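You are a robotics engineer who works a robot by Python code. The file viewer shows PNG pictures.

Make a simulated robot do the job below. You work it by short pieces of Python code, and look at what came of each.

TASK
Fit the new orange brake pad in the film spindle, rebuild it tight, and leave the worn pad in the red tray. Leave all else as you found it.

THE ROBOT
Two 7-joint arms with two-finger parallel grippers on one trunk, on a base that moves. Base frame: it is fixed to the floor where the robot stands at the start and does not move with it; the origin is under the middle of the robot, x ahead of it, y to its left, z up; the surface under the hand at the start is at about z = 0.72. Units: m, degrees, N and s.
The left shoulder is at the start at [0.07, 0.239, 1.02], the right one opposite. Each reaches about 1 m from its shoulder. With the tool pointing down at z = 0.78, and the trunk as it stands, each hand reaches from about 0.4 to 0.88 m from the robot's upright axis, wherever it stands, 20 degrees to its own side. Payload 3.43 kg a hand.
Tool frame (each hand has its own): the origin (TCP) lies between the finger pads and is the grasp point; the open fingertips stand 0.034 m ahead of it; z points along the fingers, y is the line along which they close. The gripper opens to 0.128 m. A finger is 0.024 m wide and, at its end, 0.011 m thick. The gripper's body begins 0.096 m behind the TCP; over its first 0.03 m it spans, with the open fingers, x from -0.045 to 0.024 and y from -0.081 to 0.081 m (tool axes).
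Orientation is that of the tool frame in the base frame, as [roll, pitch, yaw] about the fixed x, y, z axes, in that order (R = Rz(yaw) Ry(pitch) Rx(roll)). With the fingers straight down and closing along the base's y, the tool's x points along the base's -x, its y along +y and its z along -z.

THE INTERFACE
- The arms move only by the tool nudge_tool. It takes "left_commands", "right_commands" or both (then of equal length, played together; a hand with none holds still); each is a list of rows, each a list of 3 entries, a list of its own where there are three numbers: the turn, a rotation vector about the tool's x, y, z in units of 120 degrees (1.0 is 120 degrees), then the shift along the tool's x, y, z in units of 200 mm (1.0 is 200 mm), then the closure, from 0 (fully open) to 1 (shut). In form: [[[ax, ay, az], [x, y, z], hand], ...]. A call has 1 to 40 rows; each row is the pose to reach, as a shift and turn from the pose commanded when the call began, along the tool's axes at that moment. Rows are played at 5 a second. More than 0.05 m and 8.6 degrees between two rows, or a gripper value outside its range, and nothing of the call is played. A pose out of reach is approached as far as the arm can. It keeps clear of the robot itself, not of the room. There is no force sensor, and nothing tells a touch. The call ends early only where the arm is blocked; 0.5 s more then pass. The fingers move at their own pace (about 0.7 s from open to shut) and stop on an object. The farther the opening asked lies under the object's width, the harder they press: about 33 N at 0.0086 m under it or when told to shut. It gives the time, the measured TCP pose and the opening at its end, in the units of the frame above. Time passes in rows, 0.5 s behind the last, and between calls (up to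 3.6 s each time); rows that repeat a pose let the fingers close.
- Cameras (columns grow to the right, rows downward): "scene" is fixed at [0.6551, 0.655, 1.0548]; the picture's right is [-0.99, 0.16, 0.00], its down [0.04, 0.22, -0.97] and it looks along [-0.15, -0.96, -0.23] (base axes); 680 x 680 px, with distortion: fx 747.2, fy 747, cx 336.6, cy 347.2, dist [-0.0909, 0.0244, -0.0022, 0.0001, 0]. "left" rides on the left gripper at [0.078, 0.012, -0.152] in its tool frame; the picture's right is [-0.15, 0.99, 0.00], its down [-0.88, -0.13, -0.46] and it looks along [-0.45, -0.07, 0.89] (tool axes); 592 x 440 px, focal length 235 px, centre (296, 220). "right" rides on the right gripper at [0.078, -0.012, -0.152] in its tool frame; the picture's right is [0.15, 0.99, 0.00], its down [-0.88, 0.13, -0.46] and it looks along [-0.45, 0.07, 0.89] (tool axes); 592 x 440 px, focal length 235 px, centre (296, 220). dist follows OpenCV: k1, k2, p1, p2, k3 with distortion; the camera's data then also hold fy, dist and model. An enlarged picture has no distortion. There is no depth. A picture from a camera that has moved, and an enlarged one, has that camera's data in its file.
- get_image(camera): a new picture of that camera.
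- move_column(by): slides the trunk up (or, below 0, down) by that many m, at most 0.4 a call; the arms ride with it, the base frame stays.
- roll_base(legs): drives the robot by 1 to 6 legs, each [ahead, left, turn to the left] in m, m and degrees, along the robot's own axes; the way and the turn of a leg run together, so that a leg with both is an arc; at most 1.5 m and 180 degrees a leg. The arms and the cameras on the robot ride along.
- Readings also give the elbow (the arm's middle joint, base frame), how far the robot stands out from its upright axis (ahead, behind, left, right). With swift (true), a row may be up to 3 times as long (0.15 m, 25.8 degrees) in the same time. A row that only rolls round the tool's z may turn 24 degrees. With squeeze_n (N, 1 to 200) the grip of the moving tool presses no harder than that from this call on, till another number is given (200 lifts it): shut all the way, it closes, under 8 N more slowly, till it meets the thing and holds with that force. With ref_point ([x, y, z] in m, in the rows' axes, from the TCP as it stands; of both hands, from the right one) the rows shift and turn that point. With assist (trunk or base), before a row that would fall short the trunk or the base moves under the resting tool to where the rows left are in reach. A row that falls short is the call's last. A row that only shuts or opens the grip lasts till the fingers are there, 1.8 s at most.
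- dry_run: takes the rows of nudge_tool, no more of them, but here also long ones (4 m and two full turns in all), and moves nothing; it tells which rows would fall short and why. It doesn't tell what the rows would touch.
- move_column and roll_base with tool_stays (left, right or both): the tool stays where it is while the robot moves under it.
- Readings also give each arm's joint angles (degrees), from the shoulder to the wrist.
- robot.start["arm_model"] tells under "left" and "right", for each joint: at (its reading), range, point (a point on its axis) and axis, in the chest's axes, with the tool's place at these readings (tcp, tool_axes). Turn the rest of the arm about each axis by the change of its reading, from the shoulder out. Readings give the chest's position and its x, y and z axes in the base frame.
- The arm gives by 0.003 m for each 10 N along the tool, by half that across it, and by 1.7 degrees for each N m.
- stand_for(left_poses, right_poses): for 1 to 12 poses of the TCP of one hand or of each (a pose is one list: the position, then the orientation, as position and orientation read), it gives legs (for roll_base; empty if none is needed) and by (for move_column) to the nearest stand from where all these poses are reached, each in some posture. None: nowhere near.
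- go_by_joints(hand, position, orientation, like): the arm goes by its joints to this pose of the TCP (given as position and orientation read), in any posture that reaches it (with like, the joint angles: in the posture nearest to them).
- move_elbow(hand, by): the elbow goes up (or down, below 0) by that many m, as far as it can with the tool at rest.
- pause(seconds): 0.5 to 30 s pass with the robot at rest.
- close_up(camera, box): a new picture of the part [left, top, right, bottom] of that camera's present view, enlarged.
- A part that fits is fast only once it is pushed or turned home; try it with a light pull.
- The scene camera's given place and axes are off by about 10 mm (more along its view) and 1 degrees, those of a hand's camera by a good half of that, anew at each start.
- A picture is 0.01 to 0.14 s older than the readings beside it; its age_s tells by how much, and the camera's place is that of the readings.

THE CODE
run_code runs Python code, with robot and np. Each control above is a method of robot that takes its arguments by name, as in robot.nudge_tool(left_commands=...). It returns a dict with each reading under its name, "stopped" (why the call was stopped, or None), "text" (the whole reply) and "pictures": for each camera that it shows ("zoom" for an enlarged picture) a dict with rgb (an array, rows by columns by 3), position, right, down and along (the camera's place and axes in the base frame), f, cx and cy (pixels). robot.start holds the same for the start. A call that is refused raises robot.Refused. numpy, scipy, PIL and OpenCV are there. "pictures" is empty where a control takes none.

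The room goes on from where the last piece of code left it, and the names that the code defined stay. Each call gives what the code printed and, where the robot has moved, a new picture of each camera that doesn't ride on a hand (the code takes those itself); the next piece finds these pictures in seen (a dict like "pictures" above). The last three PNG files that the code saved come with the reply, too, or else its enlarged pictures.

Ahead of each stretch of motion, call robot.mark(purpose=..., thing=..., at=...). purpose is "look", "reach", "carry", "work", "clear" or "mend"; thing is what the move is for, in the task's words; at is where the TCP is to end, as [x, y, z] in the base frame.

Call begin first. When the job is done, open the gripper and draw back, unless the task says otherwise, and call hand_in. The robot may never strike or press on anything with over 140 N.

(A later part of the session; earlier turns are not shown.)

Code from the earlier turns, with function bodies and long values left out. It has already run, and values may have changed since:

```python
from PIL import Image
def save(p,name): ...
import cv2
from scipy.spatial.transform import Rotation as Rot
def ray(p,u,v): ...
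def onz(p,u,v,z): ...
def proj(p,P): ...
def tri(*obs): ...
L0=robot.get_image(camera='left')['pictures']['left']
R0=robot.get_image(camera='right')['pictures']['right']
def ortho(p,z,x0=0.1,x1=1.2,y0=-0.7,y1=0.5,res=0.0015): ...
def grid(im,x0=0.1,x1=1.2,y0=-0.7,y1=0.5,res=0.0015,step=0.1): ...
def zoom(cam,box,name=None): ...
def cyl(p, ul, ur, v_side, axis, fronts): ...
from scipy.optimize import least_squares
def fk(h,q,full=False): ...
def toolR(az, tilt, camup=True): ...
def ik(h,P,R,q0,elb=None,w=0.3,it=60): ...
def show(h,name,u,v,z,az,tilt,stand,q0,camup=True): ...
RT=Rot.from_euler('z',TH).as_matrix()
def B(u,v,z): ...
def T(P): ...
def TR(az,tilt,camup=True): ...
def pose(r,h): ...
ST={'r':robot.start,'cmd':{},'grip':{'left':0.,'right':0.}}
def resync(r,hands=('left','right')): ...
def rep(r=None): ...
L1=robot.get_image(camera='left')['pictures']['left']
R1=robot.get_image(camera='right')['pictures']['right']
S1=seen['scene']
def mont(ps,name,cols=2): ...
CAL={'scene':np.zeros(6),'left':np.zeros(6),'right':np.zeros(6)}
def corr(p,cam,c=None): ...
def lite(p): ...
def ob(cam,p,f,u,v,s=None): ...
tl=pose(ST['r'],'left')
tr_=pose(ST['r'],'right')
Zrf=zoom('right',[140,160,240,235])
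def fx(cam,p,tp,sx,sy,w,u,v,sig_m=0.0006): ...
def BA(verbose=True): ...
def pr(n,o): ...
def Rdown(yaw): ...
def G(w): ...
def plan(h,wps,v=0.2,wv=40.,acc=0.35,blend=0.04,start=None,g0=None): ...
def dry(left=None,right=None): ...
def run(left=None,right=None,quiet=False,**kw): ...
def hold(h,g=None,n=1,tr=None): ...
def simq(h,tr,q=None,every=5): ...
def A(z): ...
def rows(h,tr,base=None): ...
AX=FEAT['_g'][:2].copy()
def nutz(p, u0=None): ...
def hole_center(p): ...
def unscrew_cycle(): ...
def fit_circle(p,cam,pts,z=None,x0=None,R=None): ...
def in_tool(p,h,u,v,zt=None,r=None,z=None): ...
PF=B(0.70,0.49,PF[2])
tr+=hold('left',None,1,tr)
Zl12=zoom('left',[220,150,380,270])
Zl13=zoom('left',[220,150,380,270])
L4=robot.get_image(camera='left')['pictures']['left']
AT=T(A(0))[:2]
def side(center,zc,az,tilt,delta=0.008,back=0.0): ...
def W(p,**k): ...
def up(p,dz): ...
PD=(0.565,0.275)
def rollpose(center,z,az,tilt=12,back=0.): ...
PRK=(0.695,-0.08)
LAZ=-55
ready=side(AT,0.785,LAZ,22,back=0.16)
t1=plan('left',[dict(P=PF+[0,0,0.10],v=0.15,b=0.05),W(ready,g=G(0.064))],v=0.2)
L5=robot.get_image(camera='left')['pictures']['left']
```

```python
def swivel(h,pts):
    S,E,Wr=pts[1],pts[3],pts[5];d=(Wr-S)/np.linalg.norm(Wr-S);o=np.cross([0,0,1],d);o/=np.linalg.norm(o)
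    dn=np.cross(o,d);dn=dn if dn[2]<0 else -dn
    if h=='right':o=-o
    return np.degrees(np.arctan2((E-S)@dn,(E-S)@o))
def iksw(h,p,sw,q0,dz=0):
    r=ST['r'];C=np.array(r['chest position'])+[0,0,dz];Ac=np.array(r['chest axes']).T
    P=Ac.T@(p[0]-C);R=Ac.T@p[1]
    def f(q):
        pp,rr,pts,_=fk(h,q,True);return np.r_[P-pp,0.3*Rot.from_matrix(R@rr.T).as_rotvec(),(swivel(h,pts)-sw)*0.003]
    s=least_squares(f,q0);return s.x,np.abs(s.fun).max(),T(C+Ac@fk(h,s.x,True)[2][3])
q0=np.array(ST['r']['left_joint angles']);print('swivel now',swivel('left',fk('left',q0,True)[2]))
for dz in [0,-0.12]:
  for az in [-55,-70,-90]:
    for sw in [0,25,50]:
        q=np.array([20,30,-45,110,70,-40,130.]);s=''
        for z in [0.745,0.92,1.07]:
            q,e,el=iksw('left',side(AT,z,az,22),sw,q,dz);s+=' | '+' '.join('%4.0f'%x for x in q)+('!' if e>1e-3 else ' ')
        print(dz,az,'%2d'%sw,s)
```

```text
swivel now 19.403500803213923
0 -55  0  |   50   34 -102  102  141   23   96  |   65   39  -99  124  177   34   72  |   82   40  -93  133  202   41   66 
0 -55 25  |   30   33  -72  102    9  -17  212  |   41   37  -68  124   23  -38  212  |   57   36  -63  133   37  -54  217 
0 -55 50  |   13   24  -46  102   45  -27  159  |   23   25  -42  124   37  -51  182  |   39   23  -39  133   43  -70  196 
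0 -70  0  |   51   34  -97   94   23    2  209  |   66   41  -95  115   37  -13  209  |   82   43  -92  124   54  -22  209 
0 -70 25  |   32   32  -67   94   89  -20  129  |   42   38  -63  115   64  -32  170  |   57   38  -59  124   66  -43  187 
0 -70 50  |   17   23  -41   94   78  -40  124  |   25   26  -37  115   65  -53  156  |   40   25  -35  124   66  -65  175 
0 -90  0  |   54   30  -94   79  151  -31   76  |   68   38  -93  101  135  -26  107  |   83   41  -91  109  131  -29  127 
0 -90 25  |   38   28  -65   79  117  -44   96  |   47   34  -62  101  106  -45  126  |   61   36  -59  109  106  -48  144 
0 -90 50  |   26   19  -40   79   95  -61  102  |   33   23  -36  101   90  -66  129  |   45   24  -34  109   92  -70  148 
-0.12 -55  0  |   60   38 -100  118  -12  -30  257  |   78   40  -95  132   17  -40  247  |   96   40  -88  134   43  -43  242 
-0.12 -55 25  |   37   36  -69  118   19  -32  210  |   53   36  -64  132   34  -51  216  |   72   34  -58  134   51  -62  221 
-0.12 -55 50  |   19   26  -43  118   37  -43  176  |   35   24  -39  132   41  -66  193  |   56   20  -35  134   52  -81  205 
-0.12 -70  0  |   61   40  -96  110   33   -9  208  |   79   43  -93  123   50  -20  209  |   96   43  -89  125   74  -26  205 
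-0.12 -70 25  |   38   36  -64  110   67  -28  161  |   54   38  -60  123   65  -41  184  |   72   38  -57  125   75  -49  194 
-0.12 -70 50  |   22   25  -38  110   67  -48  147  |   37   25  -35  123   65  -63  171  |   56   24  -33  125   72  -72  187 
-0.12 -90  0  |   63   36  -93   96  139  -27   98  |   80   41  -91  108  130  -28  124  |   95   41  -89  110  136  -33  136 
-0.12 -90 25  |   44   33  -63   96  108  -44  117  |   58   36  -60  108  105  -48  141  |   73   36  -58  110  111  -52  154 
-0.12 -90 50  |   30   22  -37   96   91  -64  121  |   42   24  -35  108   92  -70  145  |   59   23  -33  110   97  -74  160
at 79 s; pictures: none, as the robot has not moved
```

```python
RAZ=85
pre=rollpose(AT,0.94,RAZ,back=0.095)
robot.mark(purpose='reach',thing='film roll',at=rollpose(AT,0.94,RAZ)[0].tolist())
t1=plan('right',[W(rollpose(AT,0.95,RAZ,back=0.17),b=0.05),W(pre,v=0.1)],v=0.2)
print(len(t1));dry(right=t1);r=run(right=t1)
R2=robot.get_image(camera='right')['pictures']['right'];save(R2,'a.png')
Zs12=zoom('scene',[268,210,428,370],'c.png')
```

```text
20
every row is in reach
t 84.4 stopped None chest [0.0299, 0.1188, 1.2517] base [0.0242, 0.1183, -21.5]
  left T [0.4332 0.2346 0.81  ] err mm [-1.7 -1.3  1.1] deg [ 0.1 -0.2  0.2] w 0.0638 q [4.2, 48.3, -46.2, 121.1, 42.9, -17.9, 170.9] elb [0.08 0.67 0.95]
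  right T [ 0.5267 -0.0019  0.9404] err mm [-2.6  3.5  0.4] deg [-0.3 -0.1  0.1] w 0.1281 q [42.1, 54.6, -64.2, 102.5, -37.1, 39.6, -89.5] elb [ 0.25 -0.44  1.06]
at 84 s; pictures: scene, a.png, c.png
```

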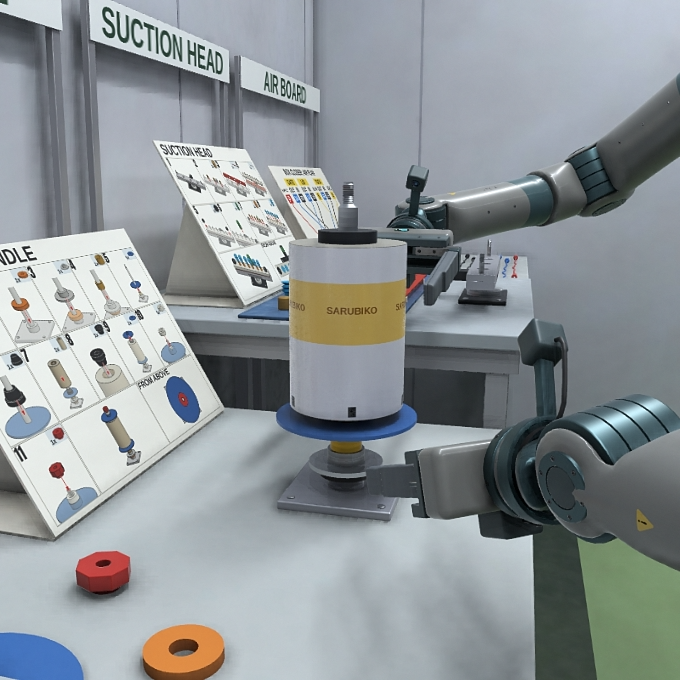

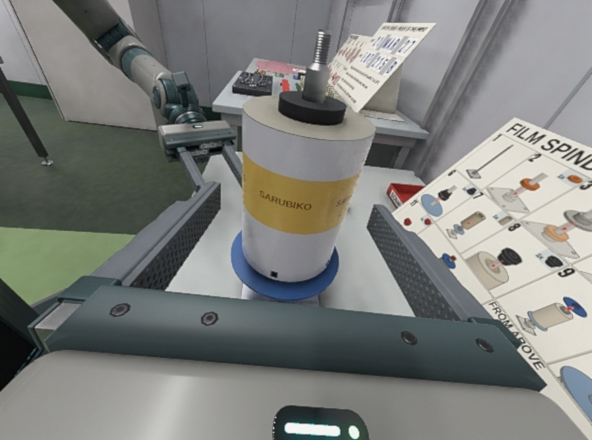

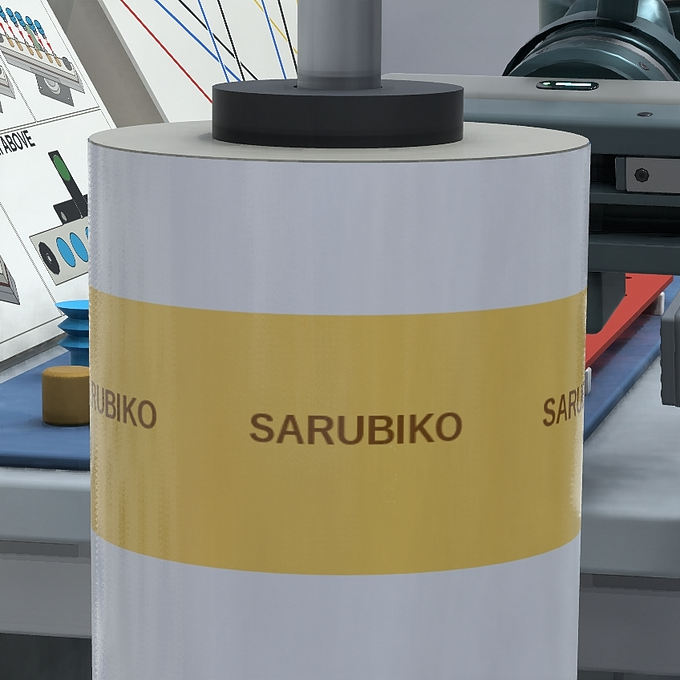

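```python
def overlay(p,cam,circles,name=None,col=(0,255,0)):
    c=corr(p,cam);im=np.ascontiguousarray(np.asarray(p['rgb']).copy())
    a=np.linspace(0,2*np.pi,72,endpoint=False)
    for (cx,cy,z,Rr) in circles:
        for u,v in proj(c,np.stack([cx+Rr*np.cos(a),cy+Rr*np.sin(a),np.full_like(a,z)],1)):
            if abs(u)<5000 and abs(v)<5000: cv2.circle(im,(int(round(u)),int(round(v))),1,col,-1)
    if name: Image.fromarray(im).save(name)
    return im
Zr2=zoom('right',[215,20,405,160])
cs_=[(*AX,0.993,0.06),(*AX,1.005,0.03),(*AX,1.0535,0.005),(*AX,1.0285,0.01)]
Zr2b=zoom('right',[195,180,385,320])
mont([overlay(Zr2,'right',cs_),overlay(Zr2b,'right',[(*AX,0.823,0.06),(*AX,0.811,0.075)]),Zr2,Zr2b],'a.png')
```

```text
at 84 s; pictures: a.png
```

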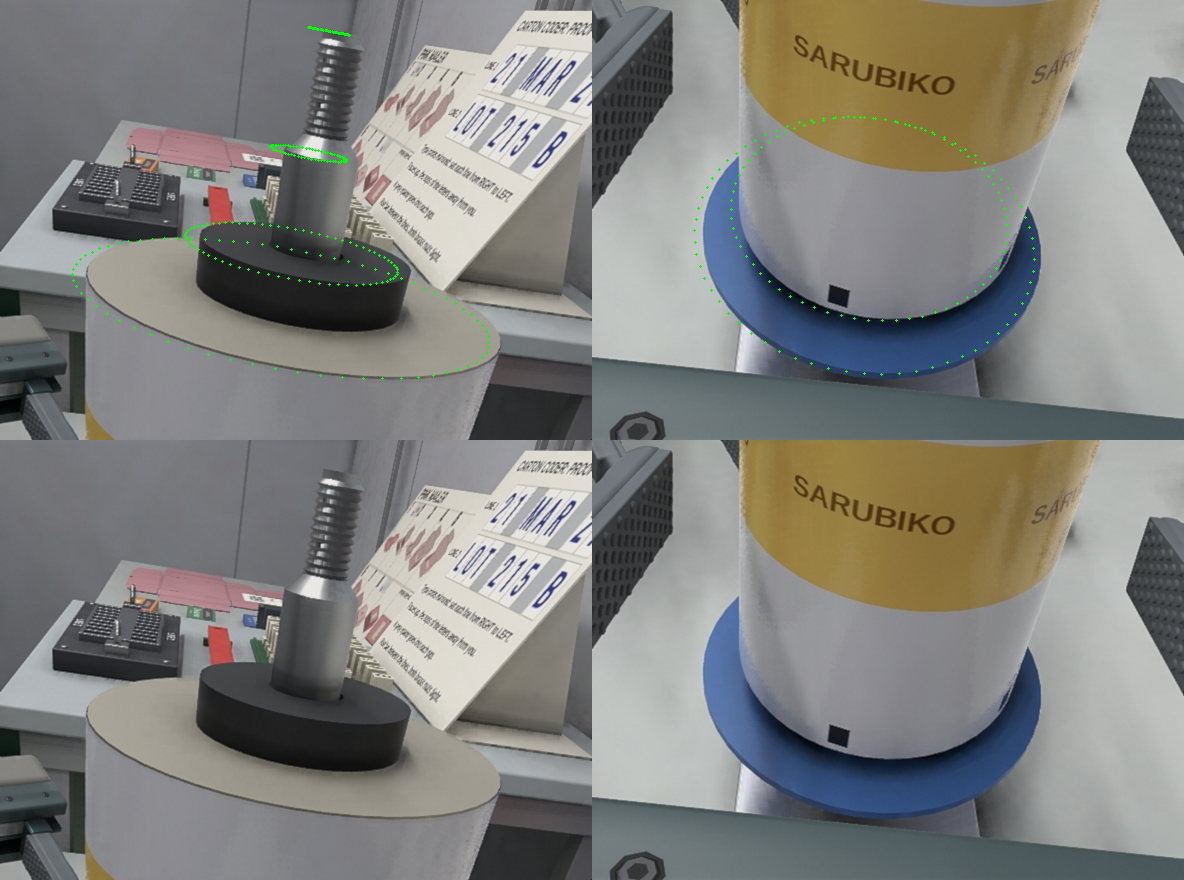

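```python
def draw_fingers(p,cam,h,w,name=None,r=None):
    P,R=pose(r or ST['r'],h);c=corr(p,cam);im=np.ascontiguousarray(np.asarray(p['rgb']).copy())
    for sy in(-1,1):
        y=sy*(w/2+0.0012)
        pts=np.array([[0.012,y,-0.02],[0.012,y,0.034],[-0.012,y,0.034],[-0.012,y,-0.02]])
        uv=proj(c,P+pts@R.T)
        if np.abs(uv).max()<20000: cv2.polylines(im,[np.round(uv).astype(np.int32)],False,(0,255,0),1)
    if name: Image.fromarray(im).save(name)
    return im
Zs13=zoom('scene',[370,215,480,325])
mont([draw_fingers(Zs13,'scene','right',0.128),Zs13],'a.png')
Zr3=zoom('right',[170,130,430,322])
draw_fingers(Zr3,'right','right',0.128,'b.png')
c,Rr,sd=fit_circle(Zr2,'right',[(86,270),(100,297),(150,327),(250,363),(400,377),(470,367),(499,343),(470,306),(430,286),(150,239),(110,247)],R=0.06,x0=0.993)
P,R=pose(ST['r'],'right');print(T(c),sd,'lateral',(c-P)@R[:,1],'ahead',(c-P)@B(np.cos(np.radians(RAZ)),np.sin(np.radians(RAZ)),0))
```

```text
[0.5407 0.0901 0.9934] 0.0007722958747979407 lateral 0.006173288556884846 ahead 0.09283139003188035
at 84 s; pictures: a.png, b.png
```

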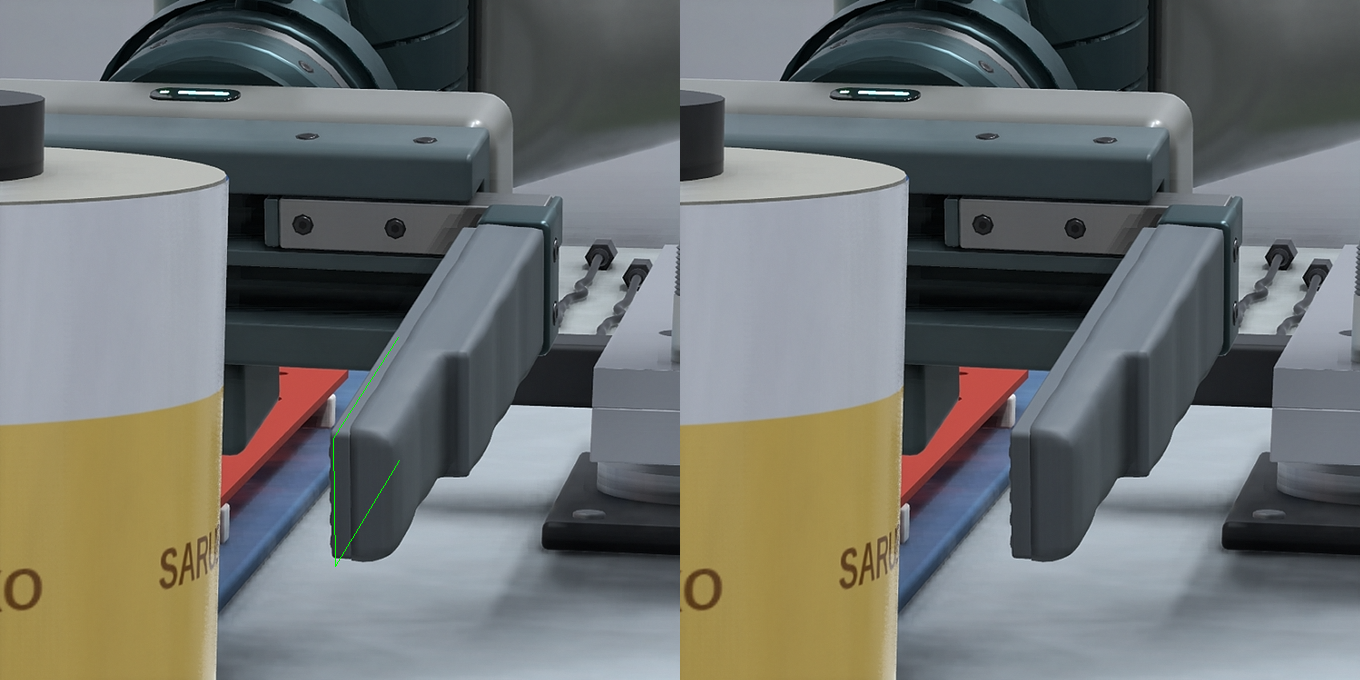

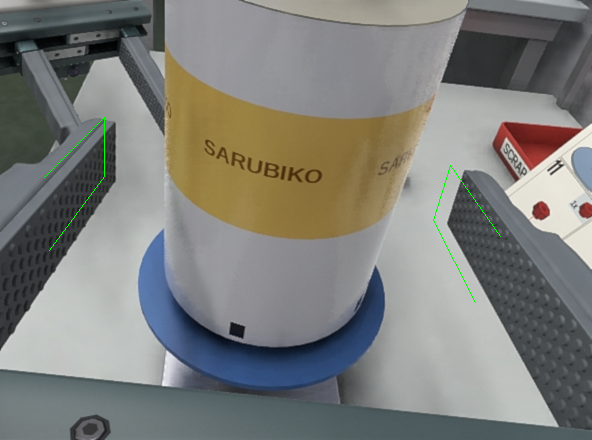

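```python
def camtool(p,tp):
    P,R=tp;return np.round(R.T@(p['position']-P),4),np.round(R.T@p['right'],4),np.round(R.T@p['along'],4),p['f'],p['cx'],p['cy']
print(camtool(R1,tr_));print(camtool(Zrf,tr_));print(camtool(R2,pose(ST['r'],'right')));print(camtool(Zr3,pose(ST['r'],'right')));print(camtool(Zr2,pose(ST['r'],'right')))
print(camtool(L1,tl));print(camtool(L5,pose(ST['r'],'left')))
print(CAL['right'],ST['r']['right_orientation'])
mont([draw_fingers(R2,'right','right',0.128),draw_fingers(L5,'left','left',0.0638)],'a.png')
```

```text
(array([ 0.0767, -0.0125, -0.1512]), array([ 0.1445,  0.9895, -0.0001]), array([-0.4511,  0.0658,  0.89  ]), 235.2, 296.0, 220.0)
(array([ 0.0767, -0.0125, -0.1512]), array([ 0.1445,  0.9895, -0.0001]), array([-0.4511,  0.0658,  0.89  ]), 1379.7, 917.9, 352.0)
(array([ 0.0759, -0.008 , -0.1541]), array([ 0.1472,  0.9891, -0.0014]), array([-0.4485,  0.068 ,  0.8912]), 235.2, 296.0, 220.0)
(array([ 0.0759, -0.008 , -0.1541]), array([ 0.1472,  0.9891, -0.0014]), array([-0.4485,  0.068 ,  0.8912]), 535.5, 286.9, 206.3)
(array([ 0.0759, -0.008 , -0.1541]), array([ 0.1472,  0.9891, -0.0014]), array([-0.4485,  0.068 ,  0.8912]), 732.8, 252.4, 625.1)
(array([ 0.0785,  0.0124, -0.1513]), array([-0.1477,  0.989 ,  0.0036]), array([-0.4493, -0.0704,  0.8905]), 235.2, 296.0, 220.0)
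(array([ 0.0772,  0.0117, -0.1545]), array([-0.1452,  0.9893, -0.001 ]), array([-0.4515, -0.0654,  0.8898]), 235.2, 296.0, 220.0)
[ 0.0008 -0.0038 -0.0032 -0.0006 -0.0015  0.0009] [179.4, -77.7, 63.0]
at 84 s; pictures: a.png
```

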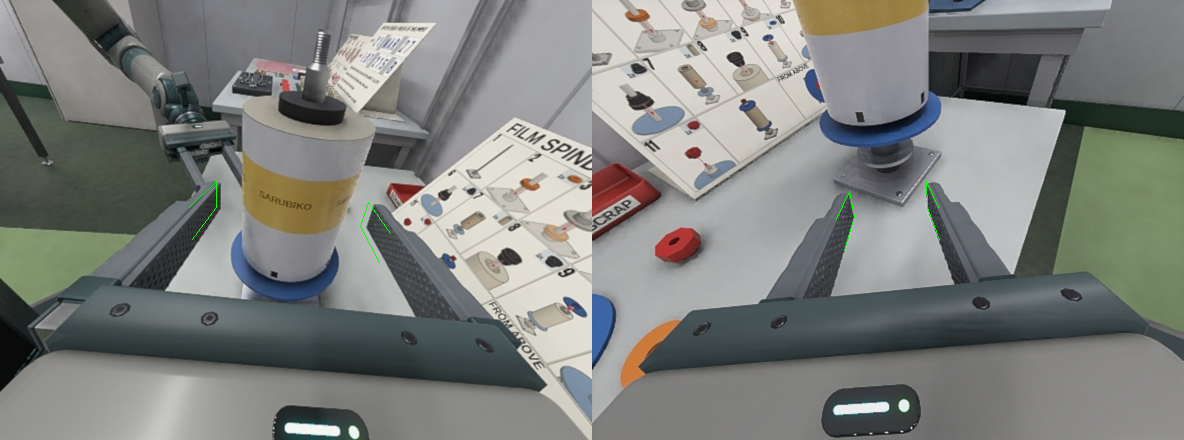

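```python
CT={}
for h,p,tp in [('left',L1,tl),('right',R1,tr_)]:
    c=corr(p,h);P,R=tp;CT[h]=(R.T@(c['position']-P),R.T@np.stack([c['right'],c['down'],c['along']],1))
CAL['fix']=np.zeros(6)
def hp(p,h,tp=None):
    P,R=tp or ST['cmd'][h];q=dict(p);q['position']=P+R@CT[h][0];q['right'],q['down'],q['along']=(R@CT[h][1]).T;return q
def hz(h,box,name=None): return hp(zoom(h,box,name),h)
q=hp(Zr2,'right')
c,Rr,sd=fit_circle(q,'fix',[(86,270),(100,297),(150,327),(250,363),(400,377),(470,367),(499,343),(470,306),(430,286),(150,239),(110,247)],R=0.06,x0=0.993)
P,R=ST['cmd']['right'];print(T(c),sd,'lateral',(c-P)@R[:,1])
cs_=[(*c[:2],c[2],0.06),(*c[:2],c[2]+0.012,0.03),(*c[:2],c[2]+0.0605,0.005),(*c[:2],c[2]+0.0355,0.01)]
mont([overlay(q,'fix',cs_),overlay(hp(Zr2b,'right'),'fix',[(*c[:2],c[2]-0.17,0.06),(*c[:2],c[2]-0.182,0.075)])],'a.png')
print(CT)
```

```text
[0.5388 0.0889 0.993 ] 0.0009650435373483343 lateral 0.001155914623925469
{'left': (array([ 0.0774,  0.0107, -0.154 ]), array([[-0.1321, -0.8847, -0.447 ],
       [ 0.9912, -0.1144, -0.0665],
       [ 0.0077, -0.4519,  0.8921]])), 'right': (array([ 0.0816, -0.0124, -0.1523]), array([[ 0.143 , -0.8806, -0.4518],
       [ 0.9897,  0.1277,  0.0645],
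       [ 0.0009, -0.4564,  0.8898]]))}
at 84 s; pictures: a.png
```

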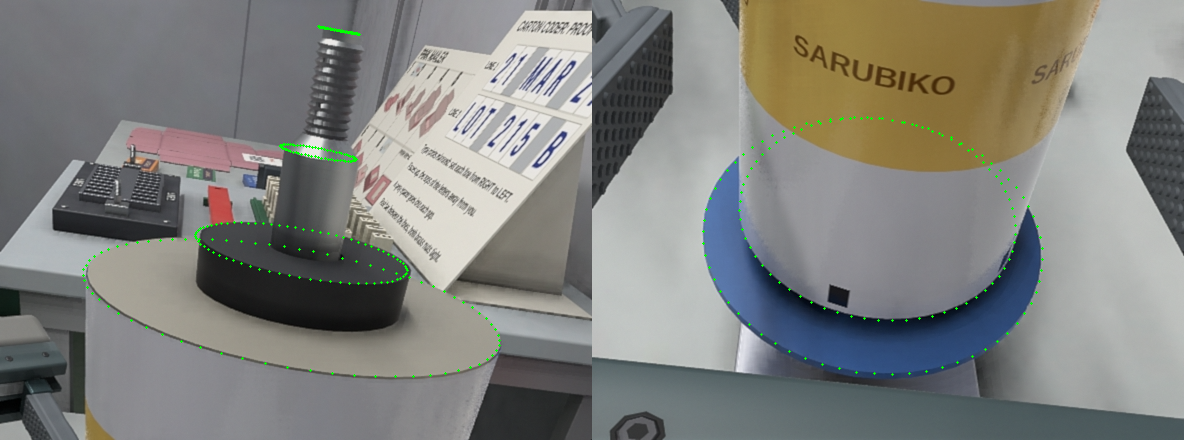

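```python
AR=np.array([0.5388,0.0889])
g=rollpose(AR,0.94,RAZ)
t1=plan('right',[W(rollpose(AR,0.94,RAZ,back=0.07),b=0.01),W(g)],v=0.08,acc=0.2)
t1+=hold('right',None,1,t1)+hold('right',1.0,1,t1)
r=run(right=t1);ROLL_ON=ST['cmd']['right']
Zr4=hz('right',[170,0,450,208])
robot.mark(purpose='carry',thing='film roll with the upper cone',at=rollpose(PRK,0.8365,65)[0].tolist())
t1=plan('right',[W(up(g,0.07))],v=0.06,acc=0.15)
r=run(right=t1)
Zr5=hz('right',[170,0,450,208]);mont([Zr4,Zr5],'a.png')
Zs14=zoom('scene',[268,320,428,480],'c.png')
```

```text
t 87.4 stopped None chest [0.0298, 0.1176, 1.2491] base [0.0242, 0.1183, -21.5]
  left T [0.4333 0.2348 0.81  ] err mm [-1.6 -1.1  1.1] deg [ 0.1 -0.2  0.2] w 0.0638 q [4.1, 48.3, -46.0, 121.4, 42.8, -18.2, 171.0] elb [0.09 0.66 0.95]
  right T [0.5381 0.0921 0.9413] err mm [-0.7  3.2  1.3] deg [-0.1 -0.1  0.1] w 0.1193 q [48.7, 45.8, -72.3, 103.6, -44.0, 29.3, -81.1] elb [ 0.3  -0.4   1.05]
t 89.6 stopped None chest [0.0318, 0.1176, 1.2484] base [0.0242, 0.1183, -21.5]
  left T [0.4337 0.2347 0.8097] err mm [-1.2 -1.2  0.8] deg [ 0.1 -0.1 -0. ] w 0.0638 q [4.0, 48.3, -45.9, 121.6, 42.7, -18.3, 171.1] elb [0.08 0.67 0.95]
  right T [0.5381 0.0899 1.0103] err mm [-0.7  1.   0.3] deg [-0.1  0.   0.2] w 0.1195 q [57.4, 48.9, -75.5, 109.8, -45.0, 26.7, -71.9] elb [ 0.32 -0.41  1.09]
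at 90 s; pictures: scene, a.png, c.png
```

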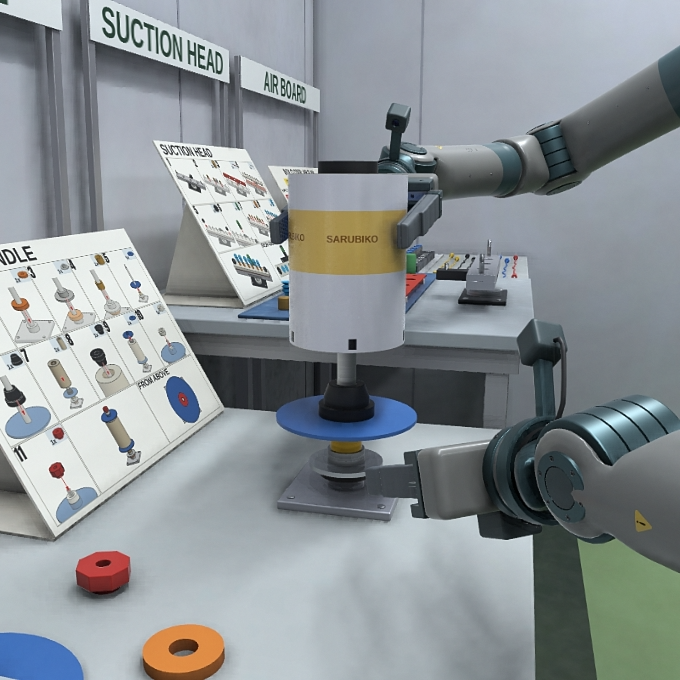

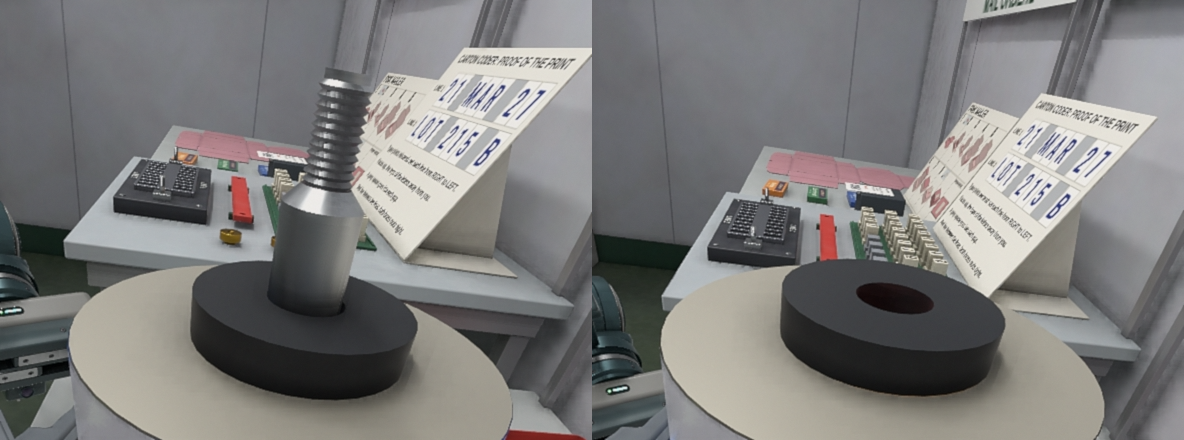

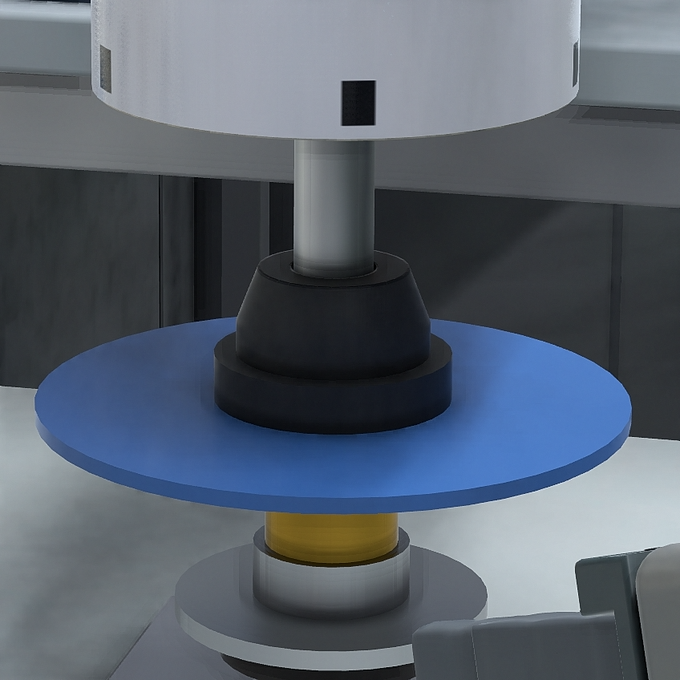

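```python
pk=rollpose(PRK,0.836,65)
t1=plan('right',[W(up(g,0.275),v=0.14,b=0.02),W(up(pk,0.35),b=0.05),W(up(pk,0.025),b=0.005),W(pk,v=0.035)],v=0.2,acc=0.3)
print(len(t1))
for P,R,_ in t1:
    d=np.linalg.norm(T(P)[:2]-AR)
    if d>0.004 and d<0.1: print(round(d,3),round(P[2]-0.117-1.054,3))
dry(right=t1);t1+=hold('right',None,1,t1)
r=run(right=t1)
uv=proj(corr(S1,'scene'),pk[0]-[0,0,0.05])[0];print(uv)
Zs15=zoom('scene',[uv[0]-95,uv[1]-110,uv[0]+95,uv[1]+80],'c.png')
Zr6=hz('right',[170,0,450,208],'a.png')
```

```text
27
0.02 0.042
0.058 0.037
0.096 0.032
every row is in reach
STOPPED time_s: 95.5
left_position: [0.4905, 0.0489, 0.8099]
left_orientation: [-179.6, -68.0, -78.0]
left_grip_width: 0.0638
left_joint angles: [4.0, 48.3, -45.9, 121.5, 42.7, -18.2, 171.0]
left_elbow: [0.3353, 0.5867, 0.9503]
right_position: [0.6112, -0.3428, 0.8899]
right_orientation: [179.3, -78.4, 42.9]
right_grip_width: 0.1193
right_joint angles: [45.6, 46.8, -63.7, 75.8, -26.3, 37.5, -99.6]
right_elbow: [0.1137, -0.4874, 1.0434]
right joints allow a turn about the tool's z of: [320.0, -90.0]
trunk travel left (down, up): [-0.731, 0.209]
robot x, y, heading: [0.0241, 0.1185, -21.5]
stands out: [0.793, 0.299, 0.628, 0.614]
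chest position: [0.0317, 0.117, 1.2502]
chest axes: [[0.9289, -0.3703, -0.0044], [0.3703, 0.9289, 0.0006], [0.0039, -0.0022, 1.0]]
stopped in row 24 (right hand): the arm was blocked; the commanded pose is now the measured one
t 95.5 stopped stopped in row 24 (right hand): the arm was blocked; the commanded pose is now the measured one chest [0.0317, 0.117, 1.2502] base [0.0241, 0.1185, -21.5]
  left T [0.4336 0.2344 0.8099] err mm [-1.3 -1.5  1. ] deg [ 0.1 -0.1  0.1] w 0.0638 q [4.0, 48.3, -45.9, 121.5, 42.7, -18.2, 171.0] elb [0.08 0.67 0.95]
  right T [ 0.6961 -0.0804  0.8899] err mm [ 1.1 -0.4 53.9] deg [ 0.3 -0.3 -0.1] w 0.1193 q [45.6, 46.8, -63.7, 75.8, -26.3, 37.5, -99.6] elb [ 0.29 -0.41  1.04]
[261.4767 383.6977]
at 96 s; pictures: scene, c.png, a.png
```

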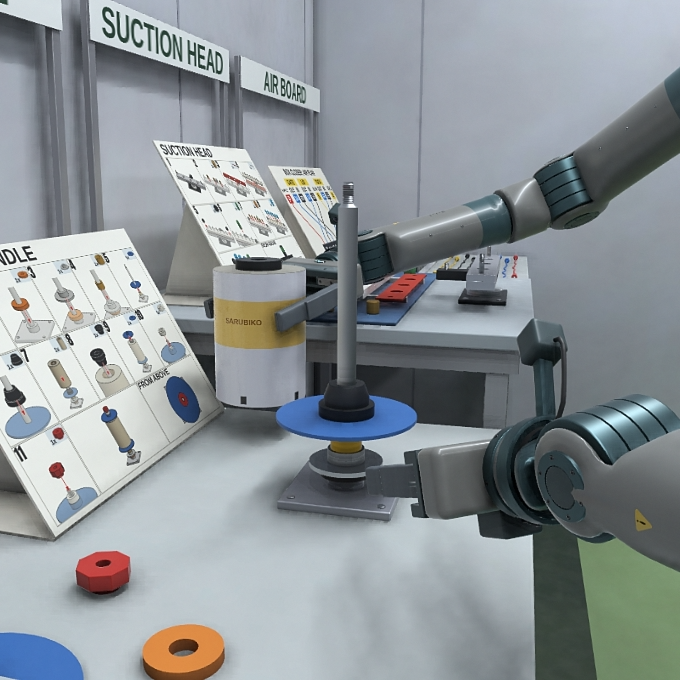

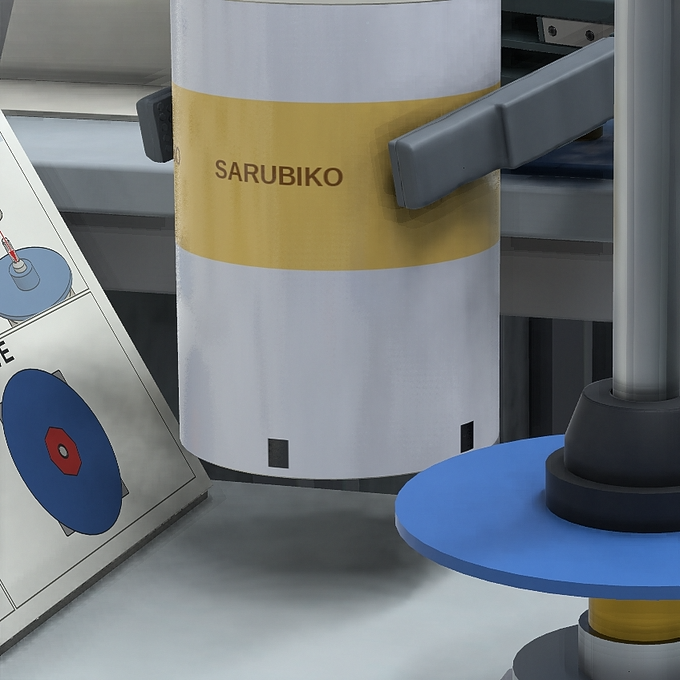

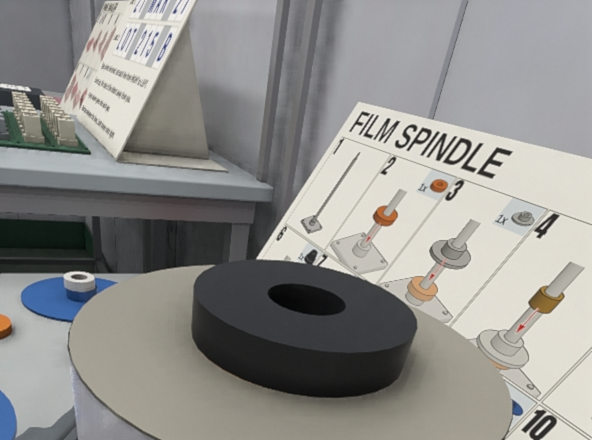

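```python
print([round(T(P)[2],4) for P,R,_ in t1[18:]])
cs=corr(S1,'scene');cr=corr(R1,'right');cr0=corr(R0,'right');cl=corr(L1,'left')
for n,o in dict(corner=[(cs,536,337),(cr,319,52)],matcorner=[(cs,239,316),(cr,276,267),(cl,119,196)],matcorner2=[(cr,289,170),(cl,56,62),(cr0,230,73)],peg=[(cr,255,191),(cl,28,96),(cr0,126,81)]).items():
    X,e=tri(*o);print(n,T(X),e)
Sn=seen['scene']
Zs16=zoom('scene',[150,230,550,400],'a.png')
d=np.abs(np.asarray(Sn['rgb']).astype(int)-np.asarray(S1['rgb']).astype(int)).max(2)
mont([cv2.resize(np.asarray(S1['rgb'])[230:360,150:550],None,fx=3,fy=3),cv2.resize(np.asarray(Sn['rgb'])[230:360,150:550],None,fx=3,fy=3)],'b.png',cols=1)
```

```text
[np.float64(0.9946), np.float64(0.9558), np.float64(0.9171), np.float64(0.8851), np.float64(0.8642), np.float64(0.8543), np.float64(0.8475), np.float64(0.8407), np.float64(0.836), np.float64(0.836)]
corner [ 0.3396 -0.184   0.8494] [array([ 0.2, -0. ]), array([-0. ,  0.2])]
matcorner [ 0.7746 -0.2012  0.8524] [array([-0.8,  0.2]), array([-1.1,  1.9]), array([ 0.5, -2.6])]
matcorner2 [ 0.5349 -0.2042  0.8493] [array([-0.7,  0.7]), array([ 0.1, -0.4]), array([ 1.5, -0.5])]
peg [ 0.58   -0.2635  0.8709] [array([-0.9,  0.6]), array([-0.7, -0.6]), array([3.3, 1. ])]
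at 96 s; pictures: a.png, b.png
```

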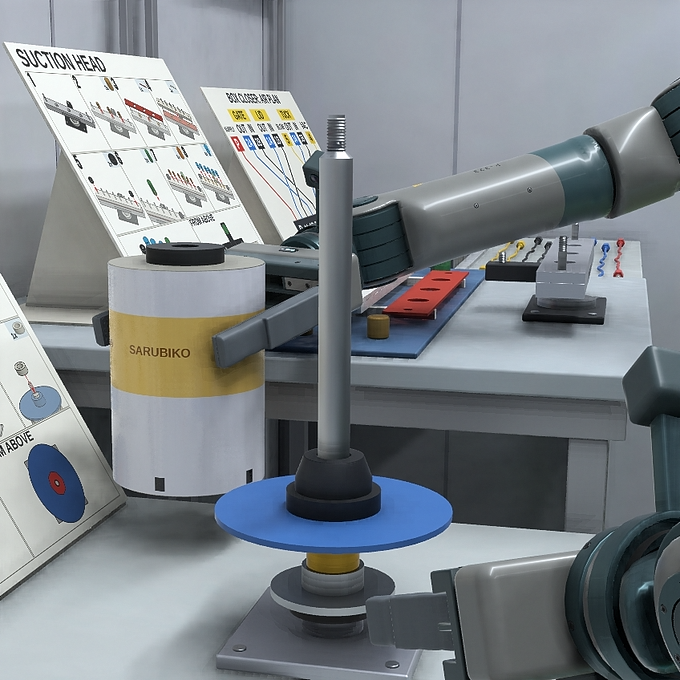

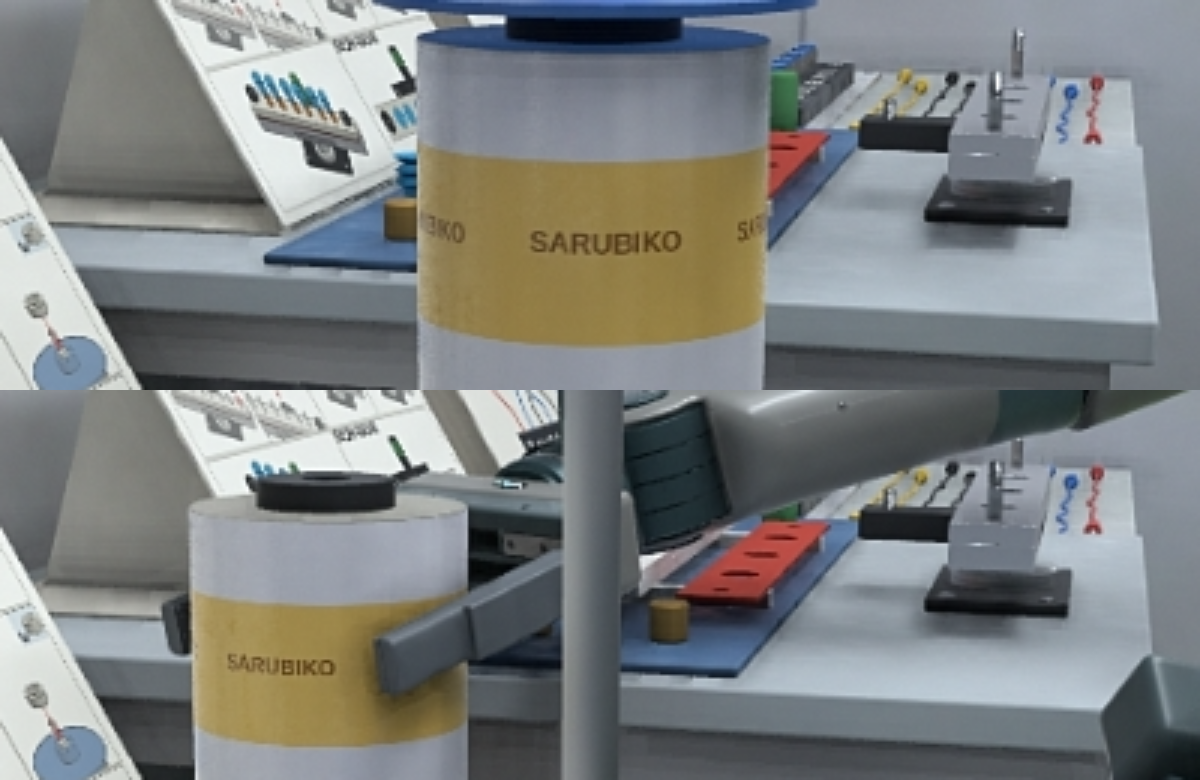

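```python
cl0=corr(L0,'left');cl1=corr(L1,'left')
X,e=tri((cl0,587,208),(cl1,587,35),(Zr4,231,236));print('button',T(X),e)
c2=hp(R2,'right',pre)
X,e=tri((Zr4,65,240),(c2,211,104),(Zr5,70,297));print('corner',T(X),e)
for z in [0.8,0.85,0.88]:
    print(z,T(onz(cl1,557,0,z)),T(onz(cl1,484,240,z)),T(onz(cl0,592,88,z)),T(onz(cl0,490,250,z)),T(onz(Zr4,65,240,z)),T(onz(Zr4,570,295,z)))
mont([L0,L1,Zr4,R2],'a.png')
```

```text
button [0.5794 0.6744 0.8584] [array([ 17.6, -19.7]), array([  8.4, -16.8]), array([33. ,  6.3])]
corner [0.3317 0.6083 0.8488] [array([-1.6, -0.2]), array([0.8, 0.3]), array([-0.4, -0.5])]
0.8 [0.5385 0.6573 0.8   ] [1.0211 0.6511 0.8   ] [0.4836 0.642  0.8   ] [0.7086 0.6679 0.8   ] [0.2899 0.7648 0.8   ] [1.1546 0.8151 0.8   ]
0.85 [0.5482 0.6139 0.85  ] [0.9852 0.6083 0.85  ] [0.4999 0.59   0.85  ] [0.6888 0.6117 0.85  ] [0.3347 0.6045 0.85  ] [1.0274 0.6448 0.85  ]
0.88 [0.554  0.5879 0.88  ] [0.9637 0.5826 0.88  ] [0.5097 0.5587 0.88  ] [0.677 0.578 0.88 ] [0.3615 0.5083 0.88  ] [0.9511 0.5426 0.88  ]
at 96 s; pictures: a.png
```

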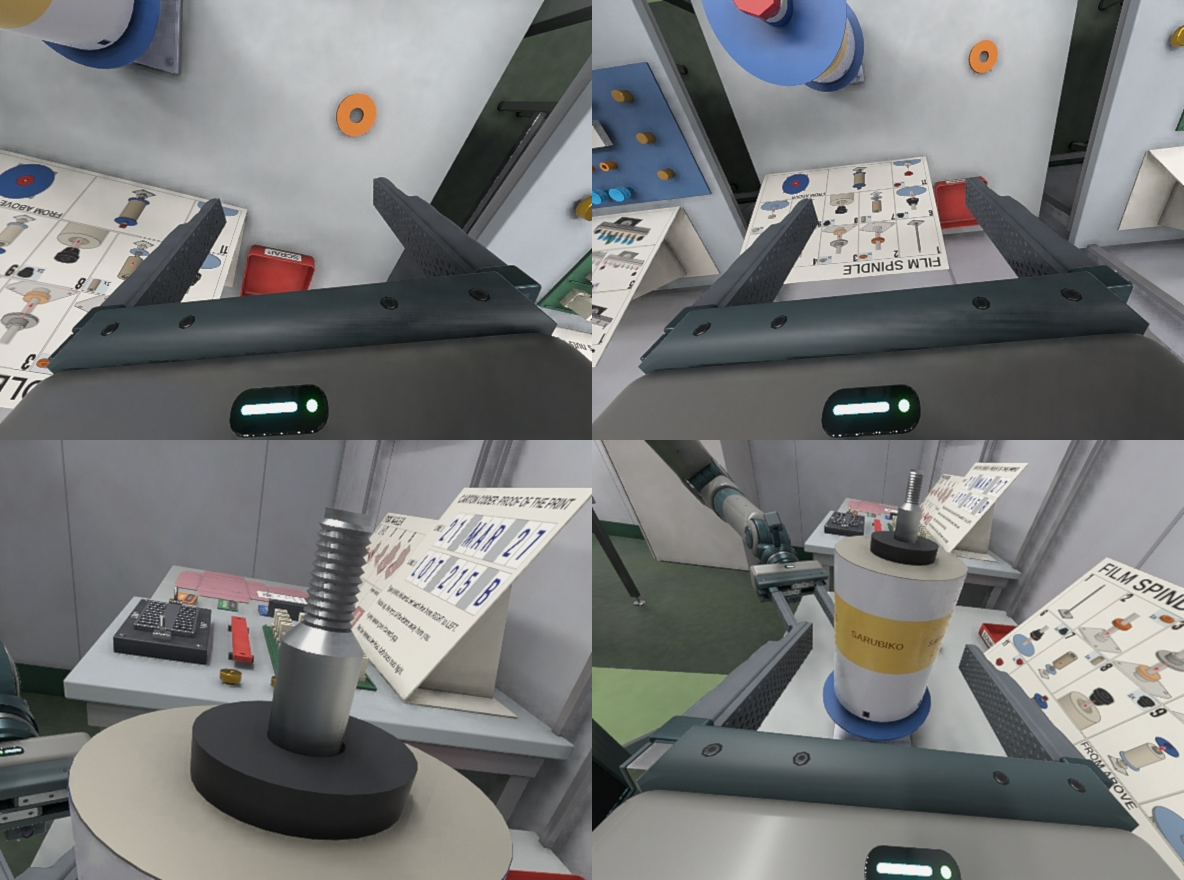

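```python
def sd_box(X,lo,hi):
    lo=np.array(lo);hi=np.array(hi);q=np.abs(X-(lo+hi)/2)-(hi-lo)/2
    return np.linalg.norm(np.maximum(q,0),axis=1)+np.minimum(q.max(1),0)
def sd_cyl(X,c,R,z0,z1):
    q=np.stack([np.linalg.norm(X[:,:2]-np.array(c),axis=1)-R,np.abs(X[:,2]-(z0+z1)/2)-(z1-z0)/2],1)
    return np.linalg.norm(np.maximum(q,0),axis=1)+np.minimum(q.max(1),0)
def sd_board(X):
    n=np.array([-0.263,0,0.16]);n/=np.linalg.norm(n)
    return np.maximum.reduce([(X-[0.779,0,0.72])@n,X[:,1]-0.282,-0.17-X[:,1],X[:,2]-0.985])
OB={'table':lambda X:sd_box(X,[0.338,-0.167,0.62],[1.15,0.592,0.7195]),
 'benchR':lambda X:sd_box(X,[0.335,-1.2,0.0],[1.15,-0.184,0.853]),
 'itemsR':lambda X:sd_box(X,[0.37,-1.2,0.85],[0.8,-0.25,0.875]),
 'itemsR2':lambda X:sd_box(X,[0.36,-1.2,0.85],[0.8,-0.31,0.93]),
 'boardR':lambda X:sd_box(X,[0.78,-1.2,0.85],[1.1,-0.24,1.12]),
 'benchL':lambda X:sd_box(X,[0.33,0.606,0.0],[1.15,1.6,0.853]),
 'itemsL':lambda X:sd_box(X,[0.36,0.65,0.85],[0.8,1.6,0.92]),
 'boardL':lambda X:sd_box(X,[0.75,0.64,0.85],[1.1,1.6,1.12]),
 'cam':lambda X:sd_cyl(X,(0.352,0.857),0.05,0.85,1.12),
 'board':sd_board,
 'shaft':lambda X:sd_cyl(X,AT,0.01,0.72,1.054),
 'plate':lambda X:sd_box(X,[AT[0]-0.06,AT[1]-0.06,0.7],[AT[0]+0.06,AT[1]+0.06,0.7315]),
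 'lflange':lambda X:sd_cyl(X,AT,0.075,0.807,0.811),
 'lcone':lambda X:sd_cyl(X,AT,0.03,0.811,0.848),
 'nut':lambda X:sd_cyl(X,(0.69,0.335),0.023,0.72,0.742),
 'uflange':lambda X:np.minimum(sd_cyl(X,(0.70,0.49),0.075,0.72,0.724),sd_cyl(X,(0.70,0.49),0.021,0.72,0.75)),
 'newpad':lambda X:sd_cyl(X,(0.581,0.4075),0.029,0.72,0.7295),
 'tray':lambda X:np.maximum(sd_box(X,[0.845,0.295,0.7],[0.985,0.432,0.76]),-sd_box(X,[0.85,0.30,0.723],[0.98,0.427,0.9]))}
def boxpts(lo,hi,s=0.012):
    g=[np.linspace(a,b,max(2,int(np.ceil((b-a)/s))+1)) for a,b in zip(lo,hi)]
    return np.stack(np.meshgrid(*g,indexing='ij'),-1).reshape(-1,3)
def grip_pts(h,w):
    s=1 if h=='left' else -1;f=[]
    for y in(-1,1):
        for lo,hi in[([-0.012,w/2,-0.003],[0.012,w/2+0.012,0.034]),([-0.015,w/2,-0.096],[0.015,w/2+0.022,-0.003])]:
            p=boxpts(lo,hi,0.008);p[:,1]*=y;f.append(p)
    hw=max(0.081,w/2+0.025)
    body=[boxpts([-0.026,-hw,-0.135],[0.026,hw,-0.096]),boxpts([-0.047,-0.03,-0.14],[-0.024,0.03,-0.096]),boxpts([0.03,s*0.012-0.018,-0.185],[0.097,s*0.012+0.018,-0.14])]
    return np.concatenate(f),np.concatenate(body)
def clear(h,P,R,pts,w,held=None,skip=(),fskip=()):
    """pts: joint points in table axes. returns (min distance, who, what)"""
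    F,Bd=grip_pts(h,w);Pt=T(P);Rt=RT.T@R;best=[]
    parts={'finger':(Pt+F@Rt.T,0),'body':(Pt+Bd@Rt.T,0),'wrist':(Pt+np.outer(np.linspace(-0.175,-0.236,4),Rt[:,2]),0.048),
      'fore':(pts[5]+np.outer(np.linspace(0,1,14),pts[3]-pts[5]),0.056),'upper':(pts[3]+np.outer(np.linspace(0,1,10),pts[1]-pts[3]),0.07)}
    if held is not None:
        a=np.linspace(0,2*np.pi,24,endpoint=False);L=[]
        for Rr,z0,z1,off in held:
            c=Pt+Rt@off
            for z in np.linspace(z0,z1,max(2,int((z1-z0)/0.015))):L.append(np.stack([c[0]+Rr*np.cos(a),c[1]+Rr*np.sin(a),np.full(24,c[2]+z)],1))
        parts['held']=(np.concatenate(L),0)
    for pn,(X,rad) in parts.items():
        for on,f in OB.items():
            if on in skip or (pn in('finger','held') and on in fskip):continue
            best.append((f(X).min()-rad,pn,on))
    return sorted(best)
def cur_swivel(h): return swivel(h,fk(h,ST['r'][h+'_joint angles'],True)[2])
def check(h,tr,w,held=None,sw=None,q=None,dz=0,every=3,skip=(),fskip=(),n=3):
    q=np.array(ST['r'][h+'_joint angles'] if q is None else q,float);sw=swivel(h,fk(h,q,True)[2]) if sw is None else sw
    C=np.array(ST['r']['chest position'])+[0,0,dz];Ac=np.array(ST['r']['chest axes']).T;worst={}
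    for i,t in enumerate(tr):
        q,e,el=iksw(h,t[:2],sw,q,dz);pts=(C+fk(h,q,True)[2]@Ac.T)@RT
        c=clear(h,t[0],t[1],pts,w,held,skip,fskip)
        for d,a,b in c: worst[(a,b)]=min(worst.get((a,b),9),d)
        if every and(i%every==0 or i==len(tr)-1):print('%2d'%i,np.round(T(t[0]),3),' '.join('%4.0f'%x for x in q),'!'if e>1e-3 else'',np.round(el,2),' '.join('%s/%s %.3f'%(a,b,d) for d,a,b in c[:n]))
    print('sw %.0f worst:'%sw,' '.join('%s/%s %.3f'%(k[0],k[1],d) for k,d in sorted(worst.items(),key=lambda x:x[1])[:6]));return q
ROLLH=[(0.06,-0.117,0.053,np.zeros(3))]
PRK=(0.698,0.15);pk=rollpose(PRK,0.836,88)
print('old goal');check('right',[rollpose((0.695,-0.08),z,65) for z in (0.89,0.875,0.86)],0.12,ROLLH,every=1)
t1=plan('right',[W(rollpose((0.70,-0.04),0.925,70),b=0.03),W(rollpose((0.70,0.13),0.905,88),b=0.03),W(up(pk,0.025),b=0.005),W(pk,v=0.035)],v=0.14,acc=0.25)
check('right',t1,0.12,ROLLH,every=2);dry(right=t1)
```

```text
old goal
 0 [ 0.695 -0.08   0.89 ]   46   46  -64   75  -27   38  -99  [ 0.3  -0.4   1.04] fore/itemsR2 -0.035 wrist/itemsR2 -0.025 wrist/itemsR 0.005
 1 [ 0.695 -0.08   0.875]   45   45  -64   73  -26   39 -101  [ 0.3  -0.4   1.03] fore/itemsR2 -0.044 wrist/itemsR2 -0.027 wrist/itemsR -0.009
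 2 [ 0.695 -0.08   0.86 ]   44   44  -64   70  -25   40 -104  [ 0.3  -0.39  1.03] fore/itemsR2 -0.051 wrist/itemsR2 -0.027 wrist/itemsR -0.022
sw 9 worst: fore/itemsR2 -0.051 wrist/itemsR2 -0.027 wrist/itemsR -0.022 fore/itemsR -0.022 body/benchR -0.014 wrist/benchR -0.005
 0 [ 0.696 -0.077  0.893]   46   46  -64   74  -26   38 -100  [ 0.3  -0.4   1.04] fore/itemsR2 -0.033 wrist/itemsR2 -0.023 wrist/itemsR 0.008
 2 [ 0.699 -0.05   0.915]   50   45  -67   75  -27   39  -96  [ 0.32 -0.39  1.05] fore/itemsR2 -0.002 wrist/itemsR2 0.008 fore/itemsR 0.033
 4 [0.7   0.002 0.92 ]   55   40  -72   73  -27   42  -96  [ 0.35 -0.37  1.06] fore/itemsR2 0.024 fore/itemsR 0.043 wrist/itemsR2 0.050
 6 [0.7   0.054 0.914]   57   34  -75   68  -26   45  -98  [ 0.37 -0.33  1.06] held/lflange 0.031 fore/itemsR2 0.044 fore/benchR 0.055
 8 [0.7   0.107 0.908]   60   28  -79   61  -25   49 -100  [ 0.4  -0.28  1.06] held/lflange 0.029 held/board 0.053 upper/itemsR2 0.062
10 [0.699 0.143 0.876]   59   21  -81   53  -23   53 -105  [ 0.41 -0.24  1.05] held/lflange 0.035 held/board 0.038 held/table 0.040
12 [0.698 0.15  0.853]   58   19  -81   48  -21   54 -108  [ 0.41 -0.22  1.04] held/table 0.017 held/board 0.026 finger/lflange 0.034
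14 [0.698 0.15  0.84 ]   58   17  -81   45  -21   56 -109  [ 0.41 -0.21  1.03] held/table 0.004 held/board 0.020 finger/lflange 0.022
15 [0.698 0.15  0.836]   57   17  -81   44  -21   56 -110  [ 0.41 -0.21  1.03] held/table -0.001 held/board 0.017 finger/lflange 0.019
sw 9 worst: fore/itemsR2 -0.033 wrist/itemsR2 -0.023 held/table -0.001 wrist/itemsR 0.008 fore/itemsR 0.009 body/benchR 0.013
every row is in reach
at 96 s; pictures: scene
```

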